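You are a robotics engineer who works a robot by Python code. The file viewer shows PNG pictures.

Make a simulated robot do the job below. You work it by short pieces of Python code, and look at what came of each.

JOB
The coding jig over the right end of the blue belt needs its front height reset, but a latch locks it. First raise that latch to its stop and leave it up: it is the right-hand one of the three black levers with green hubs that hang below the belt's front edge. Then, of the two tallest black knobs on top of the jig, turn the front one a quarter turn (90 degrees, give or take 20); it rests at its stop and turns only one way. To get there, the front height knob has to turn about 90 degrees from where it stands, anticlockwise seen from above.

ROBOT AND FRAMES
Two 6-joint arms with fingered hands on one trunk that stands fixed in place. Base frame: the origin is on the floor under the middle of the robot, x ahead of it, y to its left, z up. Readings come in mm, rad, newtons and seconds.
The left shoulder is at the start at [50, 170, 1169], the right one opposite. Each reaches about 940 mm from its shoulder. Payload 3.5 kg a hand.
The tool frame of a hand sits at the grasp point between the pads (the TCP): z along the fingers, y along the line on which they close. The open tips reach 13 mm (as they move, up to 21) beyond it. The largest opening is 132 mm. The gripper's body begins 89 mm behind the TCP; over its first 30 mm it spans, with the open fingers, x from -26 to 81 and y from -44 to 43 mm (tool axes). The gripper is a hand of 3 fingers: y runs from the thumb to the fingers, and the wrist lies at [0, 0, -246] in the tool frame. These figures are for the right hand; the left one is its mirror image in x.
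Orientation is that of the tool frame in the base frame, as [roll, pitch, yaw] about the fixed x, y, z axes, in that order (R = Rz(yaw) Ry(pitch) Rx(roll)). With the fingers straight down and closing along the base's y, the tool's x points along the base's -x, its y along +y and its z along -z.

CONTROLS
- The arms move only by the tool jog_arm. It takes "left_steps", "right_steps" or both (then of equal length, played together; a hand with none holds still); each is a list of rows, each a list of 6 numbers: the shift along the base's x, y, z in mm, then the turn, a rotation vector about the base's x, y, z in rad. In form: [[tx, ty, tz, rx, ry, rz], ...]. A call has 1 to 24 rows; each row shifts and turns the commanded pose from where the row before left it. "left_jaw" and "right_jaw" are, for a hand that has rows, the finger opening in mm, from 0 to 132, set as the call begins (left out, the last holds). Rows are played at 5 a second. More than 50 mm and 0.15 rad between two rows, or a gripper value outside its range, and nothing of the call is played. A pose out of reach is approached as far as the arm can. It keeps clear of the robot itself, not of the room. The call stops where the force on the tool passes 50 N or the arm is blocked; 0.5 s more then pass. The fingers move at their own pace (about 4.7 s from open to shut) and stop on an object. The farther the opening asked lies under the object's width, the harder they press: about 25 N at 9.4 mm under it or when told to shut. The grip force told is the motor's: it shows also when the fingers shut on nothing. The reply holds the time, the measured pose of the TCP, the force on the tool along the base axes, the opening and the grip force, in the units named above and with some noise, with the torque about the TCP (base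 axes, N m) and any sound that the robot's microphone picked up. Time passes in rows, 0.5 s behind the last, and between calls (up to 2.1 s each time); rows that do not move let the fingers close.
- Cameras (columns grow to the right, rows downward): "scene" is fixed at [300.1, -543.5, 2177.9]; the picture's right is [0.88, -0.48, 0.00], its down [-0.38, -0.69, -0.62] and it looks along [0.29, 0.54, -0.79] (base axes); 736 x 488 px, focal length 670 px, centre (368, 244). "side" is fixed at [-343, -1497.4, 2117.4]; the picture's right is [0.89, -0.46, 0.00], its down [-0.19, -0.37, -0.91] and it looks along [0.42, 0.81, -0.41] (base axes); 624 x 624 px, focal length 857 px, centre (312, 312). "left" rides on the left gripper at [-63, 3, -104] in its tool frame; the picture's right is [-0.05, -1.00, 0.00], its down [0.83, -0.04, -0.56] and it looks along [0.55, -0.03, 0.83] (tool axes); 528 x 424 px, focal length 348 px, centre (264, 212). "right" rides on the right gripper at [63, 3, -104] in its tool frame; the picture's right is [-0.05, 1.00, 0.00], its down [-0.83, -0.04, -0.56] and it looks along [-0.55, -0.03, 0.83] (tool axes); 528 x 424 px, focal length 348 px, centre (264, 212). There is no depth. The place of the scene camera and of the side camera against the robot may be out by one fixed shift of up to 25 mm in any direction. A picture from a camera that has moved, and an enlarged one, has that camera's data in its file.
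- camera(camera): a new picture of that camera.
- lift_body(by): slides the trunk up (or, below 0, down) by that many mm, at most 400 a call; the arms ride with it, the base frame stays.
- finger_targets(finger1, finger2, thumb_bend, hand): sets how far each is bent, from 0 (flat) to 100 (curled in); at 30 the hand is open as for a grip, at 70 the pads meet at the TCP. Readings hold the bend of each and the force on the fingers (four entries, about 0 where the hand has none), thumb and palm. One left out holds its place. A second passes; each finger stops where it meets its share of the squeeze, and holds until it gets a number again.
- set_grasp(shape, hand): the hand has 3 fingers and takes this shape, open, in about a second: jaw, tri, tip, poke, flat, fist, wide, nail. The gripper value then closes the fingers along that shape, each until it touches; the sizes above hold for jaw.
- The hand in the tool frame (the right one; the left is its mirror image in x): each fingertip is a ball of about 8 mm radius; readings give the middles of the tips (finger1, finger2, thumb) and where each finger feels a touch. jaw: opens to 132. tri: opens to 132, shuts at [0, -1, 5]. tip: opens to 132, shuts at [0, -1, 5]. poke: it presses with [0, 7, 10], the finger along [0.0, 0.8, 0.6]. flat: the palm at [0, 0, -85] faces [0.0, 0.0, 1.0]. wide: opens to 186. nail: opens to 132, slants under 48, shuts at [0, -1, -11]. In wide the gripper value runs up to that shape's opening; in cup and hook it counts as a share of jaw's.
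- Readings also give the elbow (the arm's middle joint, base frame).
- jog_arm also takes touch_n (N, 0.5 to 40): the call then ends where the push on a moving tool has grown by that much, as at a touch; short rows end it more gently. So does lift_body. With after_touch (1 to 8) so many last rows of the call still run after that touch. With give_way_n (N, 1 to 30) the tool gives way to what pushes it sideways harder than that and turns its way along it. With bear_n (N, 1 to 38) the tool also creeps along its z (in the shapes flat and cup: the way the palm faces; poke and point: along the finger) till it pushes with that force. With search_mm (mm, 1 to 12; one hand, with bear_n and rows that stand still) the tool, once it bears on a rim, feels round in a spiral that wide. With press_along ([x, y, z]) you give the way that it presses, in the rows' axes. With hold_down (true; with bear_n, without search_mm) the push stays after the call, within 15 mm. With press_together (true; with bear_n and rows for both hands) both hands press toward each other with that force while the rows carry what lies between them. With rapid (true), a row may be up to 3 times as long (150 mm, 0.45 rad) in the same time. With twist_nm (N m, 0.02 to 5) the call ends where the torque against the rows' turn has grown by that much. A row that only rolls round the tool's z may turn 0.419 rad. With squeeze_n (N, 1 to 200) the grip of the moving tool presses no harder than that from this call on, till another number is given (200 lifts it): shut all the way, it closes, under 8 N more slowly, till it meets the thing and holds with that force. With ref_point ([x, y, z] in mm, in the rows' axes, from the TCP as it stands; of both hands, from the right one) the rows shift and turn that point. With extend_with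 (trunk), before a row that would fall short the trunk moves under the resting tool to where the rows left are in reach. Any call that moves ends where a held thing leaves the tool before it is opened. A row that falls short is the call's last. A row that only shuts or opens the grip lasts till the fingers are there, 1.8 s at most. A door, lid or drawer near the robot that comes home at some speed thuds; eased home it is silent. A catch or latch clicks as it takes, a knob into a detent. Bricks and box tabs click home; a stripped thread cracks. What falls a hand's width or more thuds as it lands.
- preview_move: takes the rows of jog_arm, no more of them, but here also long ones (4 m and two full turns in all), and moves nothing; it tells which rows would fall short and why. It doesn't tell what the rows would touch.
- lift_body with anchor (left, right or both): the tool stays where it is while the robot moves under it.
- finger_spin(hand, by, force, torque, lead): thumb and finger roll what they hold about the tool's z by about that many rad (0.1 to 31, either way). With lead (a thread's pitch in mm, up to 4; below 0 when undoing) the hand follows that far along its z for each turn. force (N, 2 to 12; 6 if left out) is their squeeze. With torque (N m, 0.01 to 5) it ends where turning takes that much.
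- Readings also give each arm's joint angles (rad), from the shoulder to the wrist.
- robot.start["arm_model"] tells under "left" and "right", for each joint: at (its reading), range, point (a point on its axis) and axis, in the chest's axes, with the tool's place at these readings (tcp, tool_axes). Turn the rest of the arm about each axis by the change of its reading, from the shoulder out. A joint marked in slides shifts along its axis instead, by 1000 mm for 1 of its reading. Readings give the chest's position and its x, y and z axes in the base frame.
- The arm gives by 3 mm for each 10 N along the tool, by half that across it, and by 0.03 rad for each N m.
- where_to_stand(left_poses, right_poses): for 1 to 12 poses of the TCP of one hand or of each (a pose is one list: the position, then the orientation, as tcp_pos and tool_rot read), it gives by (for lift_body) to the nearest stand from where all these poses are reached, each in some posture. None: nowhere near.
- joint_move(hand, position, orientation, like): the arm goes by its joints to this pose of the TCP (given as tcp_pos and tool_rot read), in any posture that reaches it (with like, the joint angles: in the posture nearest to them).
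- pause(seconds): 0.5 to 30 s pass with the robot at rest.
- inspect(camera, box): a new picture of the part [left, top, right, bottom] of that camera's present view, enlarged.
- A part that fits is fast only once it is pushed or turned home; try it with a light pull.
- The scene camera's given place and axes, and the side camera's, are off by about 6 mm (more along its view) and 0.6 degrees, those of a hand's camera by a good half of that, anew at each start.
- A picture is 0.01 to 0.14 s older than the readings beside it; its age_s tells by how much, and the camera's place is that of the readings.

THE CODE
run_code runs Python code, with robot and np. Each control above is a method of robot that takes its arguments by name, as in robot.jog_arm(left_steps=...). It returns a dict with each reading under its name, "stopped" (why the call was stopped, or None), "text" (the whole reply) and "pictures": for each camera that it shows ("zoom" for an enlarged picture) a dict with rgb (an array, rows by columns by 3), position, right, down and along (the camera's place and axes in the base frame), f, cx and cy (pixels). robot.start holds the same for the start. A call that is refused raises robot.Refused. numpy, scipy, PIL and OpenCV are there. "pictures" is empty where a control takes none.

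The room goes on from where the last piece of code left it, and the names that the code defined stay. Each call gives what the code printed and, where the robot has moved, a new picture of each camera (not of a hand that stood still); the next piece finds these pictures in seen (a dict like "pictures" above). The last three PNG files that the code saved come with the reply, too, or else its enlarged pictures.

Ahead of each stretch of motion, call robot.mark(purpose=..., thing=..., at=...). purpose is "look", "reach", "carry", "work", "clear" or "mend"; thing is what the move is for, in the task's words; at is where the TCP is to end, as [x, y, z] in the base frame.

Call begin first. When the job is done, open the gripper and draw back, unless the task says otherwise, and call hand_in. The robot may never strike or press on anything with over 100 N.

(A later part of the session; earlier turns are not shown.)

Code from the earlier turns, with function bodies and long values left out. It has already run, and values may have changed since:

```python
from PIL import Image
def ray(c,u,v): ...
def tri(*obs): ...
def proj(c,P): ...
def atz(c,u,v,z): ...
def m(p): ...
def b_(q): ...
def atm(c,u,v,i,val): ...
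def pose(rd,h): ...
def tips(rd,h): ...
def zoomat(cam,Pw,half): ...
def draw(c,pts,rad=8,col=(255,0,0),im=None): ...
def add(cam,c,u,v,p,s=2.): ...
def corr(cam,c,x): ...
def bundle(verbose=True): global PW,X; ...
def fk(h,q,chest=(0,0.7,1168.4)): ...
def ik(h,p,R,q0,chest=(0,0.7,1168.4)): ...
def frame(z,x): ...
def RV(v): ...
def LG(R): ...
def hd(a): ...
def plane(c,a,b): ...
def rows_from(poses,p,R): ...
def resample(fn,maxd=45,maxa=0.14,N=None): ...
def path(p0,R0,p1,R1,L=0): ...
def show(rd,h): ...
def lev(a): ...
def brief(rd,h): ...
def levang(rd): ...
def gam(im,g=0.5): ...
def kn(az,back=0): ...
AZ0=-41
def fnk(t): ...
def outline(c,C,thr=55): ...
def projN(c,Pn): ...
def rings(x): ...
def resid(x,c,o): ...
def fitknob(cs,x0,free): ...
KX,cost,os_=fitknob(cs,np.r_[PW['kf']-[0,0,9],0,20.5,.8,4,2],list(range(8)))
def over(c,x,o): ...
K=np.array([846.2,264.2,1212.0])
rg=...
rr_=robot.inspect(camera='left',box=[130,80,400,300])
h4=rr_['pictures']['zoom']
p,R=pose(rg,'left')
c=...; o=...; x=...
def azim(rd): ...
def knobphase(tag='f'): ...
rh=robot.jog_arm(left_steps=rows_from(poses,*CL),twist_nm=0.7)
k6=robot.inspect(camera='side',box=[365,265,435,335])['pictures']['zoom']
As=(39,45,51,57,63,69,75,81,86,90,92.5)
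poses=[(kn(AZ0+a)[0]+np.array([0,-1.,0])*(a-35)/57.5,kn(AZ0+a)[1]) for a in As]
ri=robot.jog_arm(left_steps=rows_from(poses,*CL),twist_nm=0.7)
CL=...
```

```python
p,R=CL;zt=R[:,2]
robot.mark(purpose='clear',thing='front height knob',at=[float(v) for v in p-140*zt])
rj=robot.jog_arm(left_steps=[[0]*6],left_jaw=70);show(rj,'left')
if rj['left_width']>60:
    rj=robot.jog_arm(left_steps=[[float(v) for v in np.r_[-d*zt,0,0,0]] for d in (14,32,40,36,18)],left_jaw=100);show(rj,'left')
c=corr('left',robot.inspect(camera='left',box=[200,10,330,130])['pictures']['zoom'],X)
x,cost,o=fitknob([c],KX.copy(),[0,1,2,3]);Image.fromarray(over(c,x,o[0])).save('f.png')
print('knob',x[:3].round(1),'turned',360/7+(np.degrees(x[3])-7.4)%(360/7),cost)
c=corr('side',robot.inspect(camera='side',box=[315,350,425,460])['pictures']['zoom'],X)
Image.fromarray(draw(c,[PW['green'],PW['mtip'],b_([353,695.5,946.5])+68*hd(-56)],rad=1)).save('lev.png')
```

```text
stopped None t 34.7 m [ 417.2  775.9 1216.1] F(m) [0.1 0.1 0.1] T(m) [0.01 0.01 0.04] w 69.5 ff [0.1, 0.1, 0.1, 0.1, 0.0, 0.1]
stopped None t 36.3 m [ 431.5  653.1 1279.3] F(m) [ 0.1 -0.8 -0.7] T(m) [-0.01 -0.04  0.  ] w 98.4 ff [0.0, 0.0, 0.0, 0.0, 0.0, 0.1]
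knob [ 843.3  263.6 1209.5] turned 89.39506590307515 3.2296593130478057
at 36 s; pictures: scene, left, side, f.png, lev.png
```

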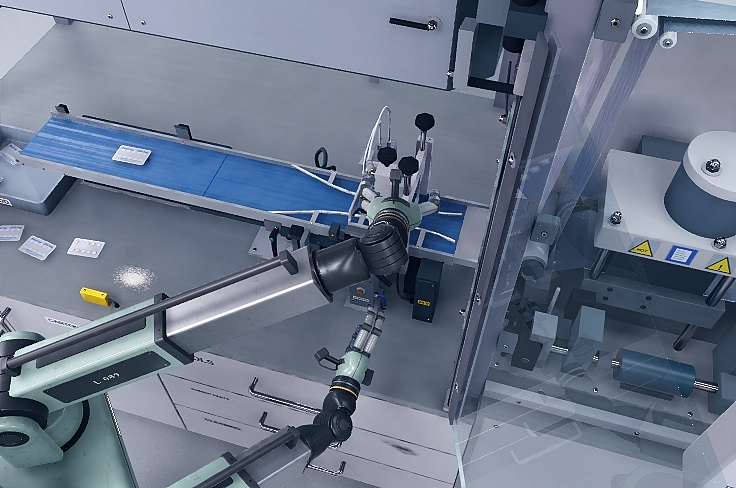

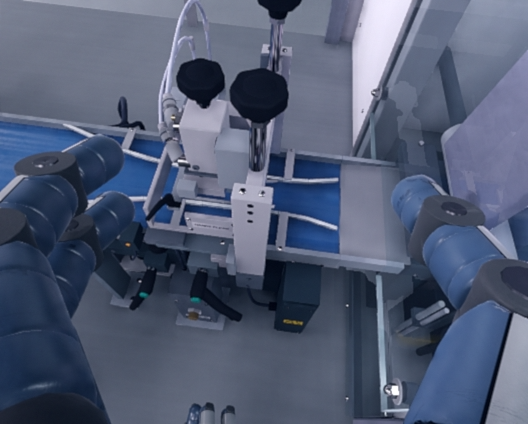

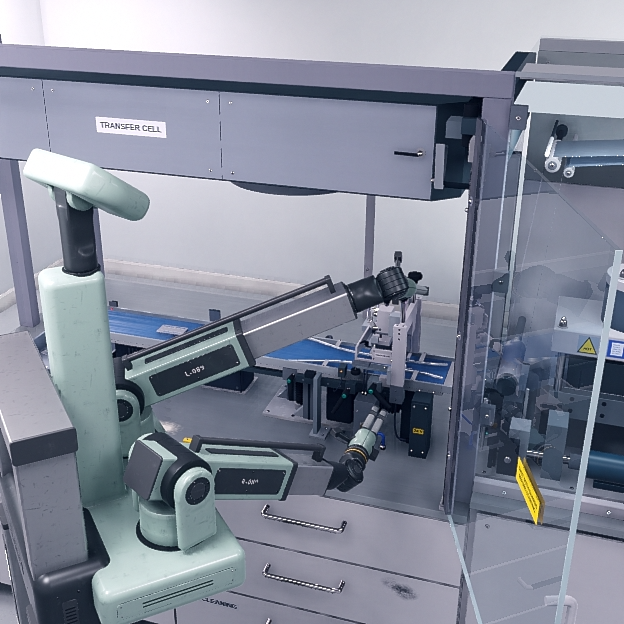

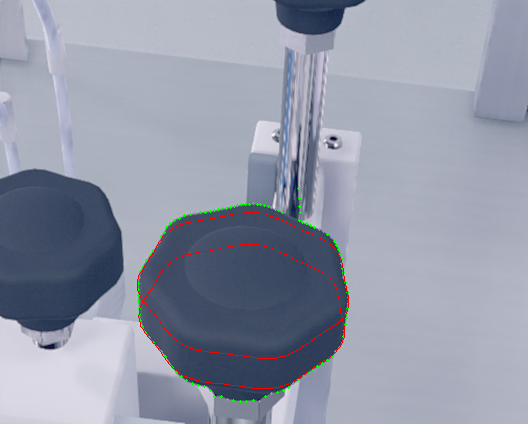

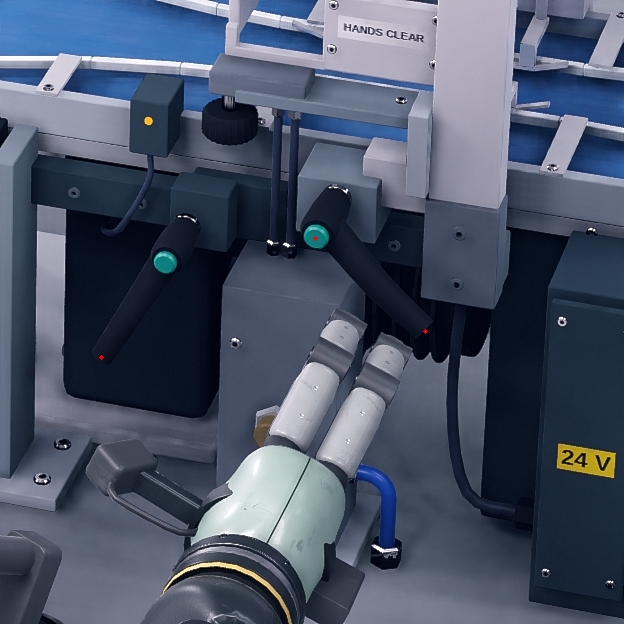

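Request:
hand_in()

```text
Handed in.
```

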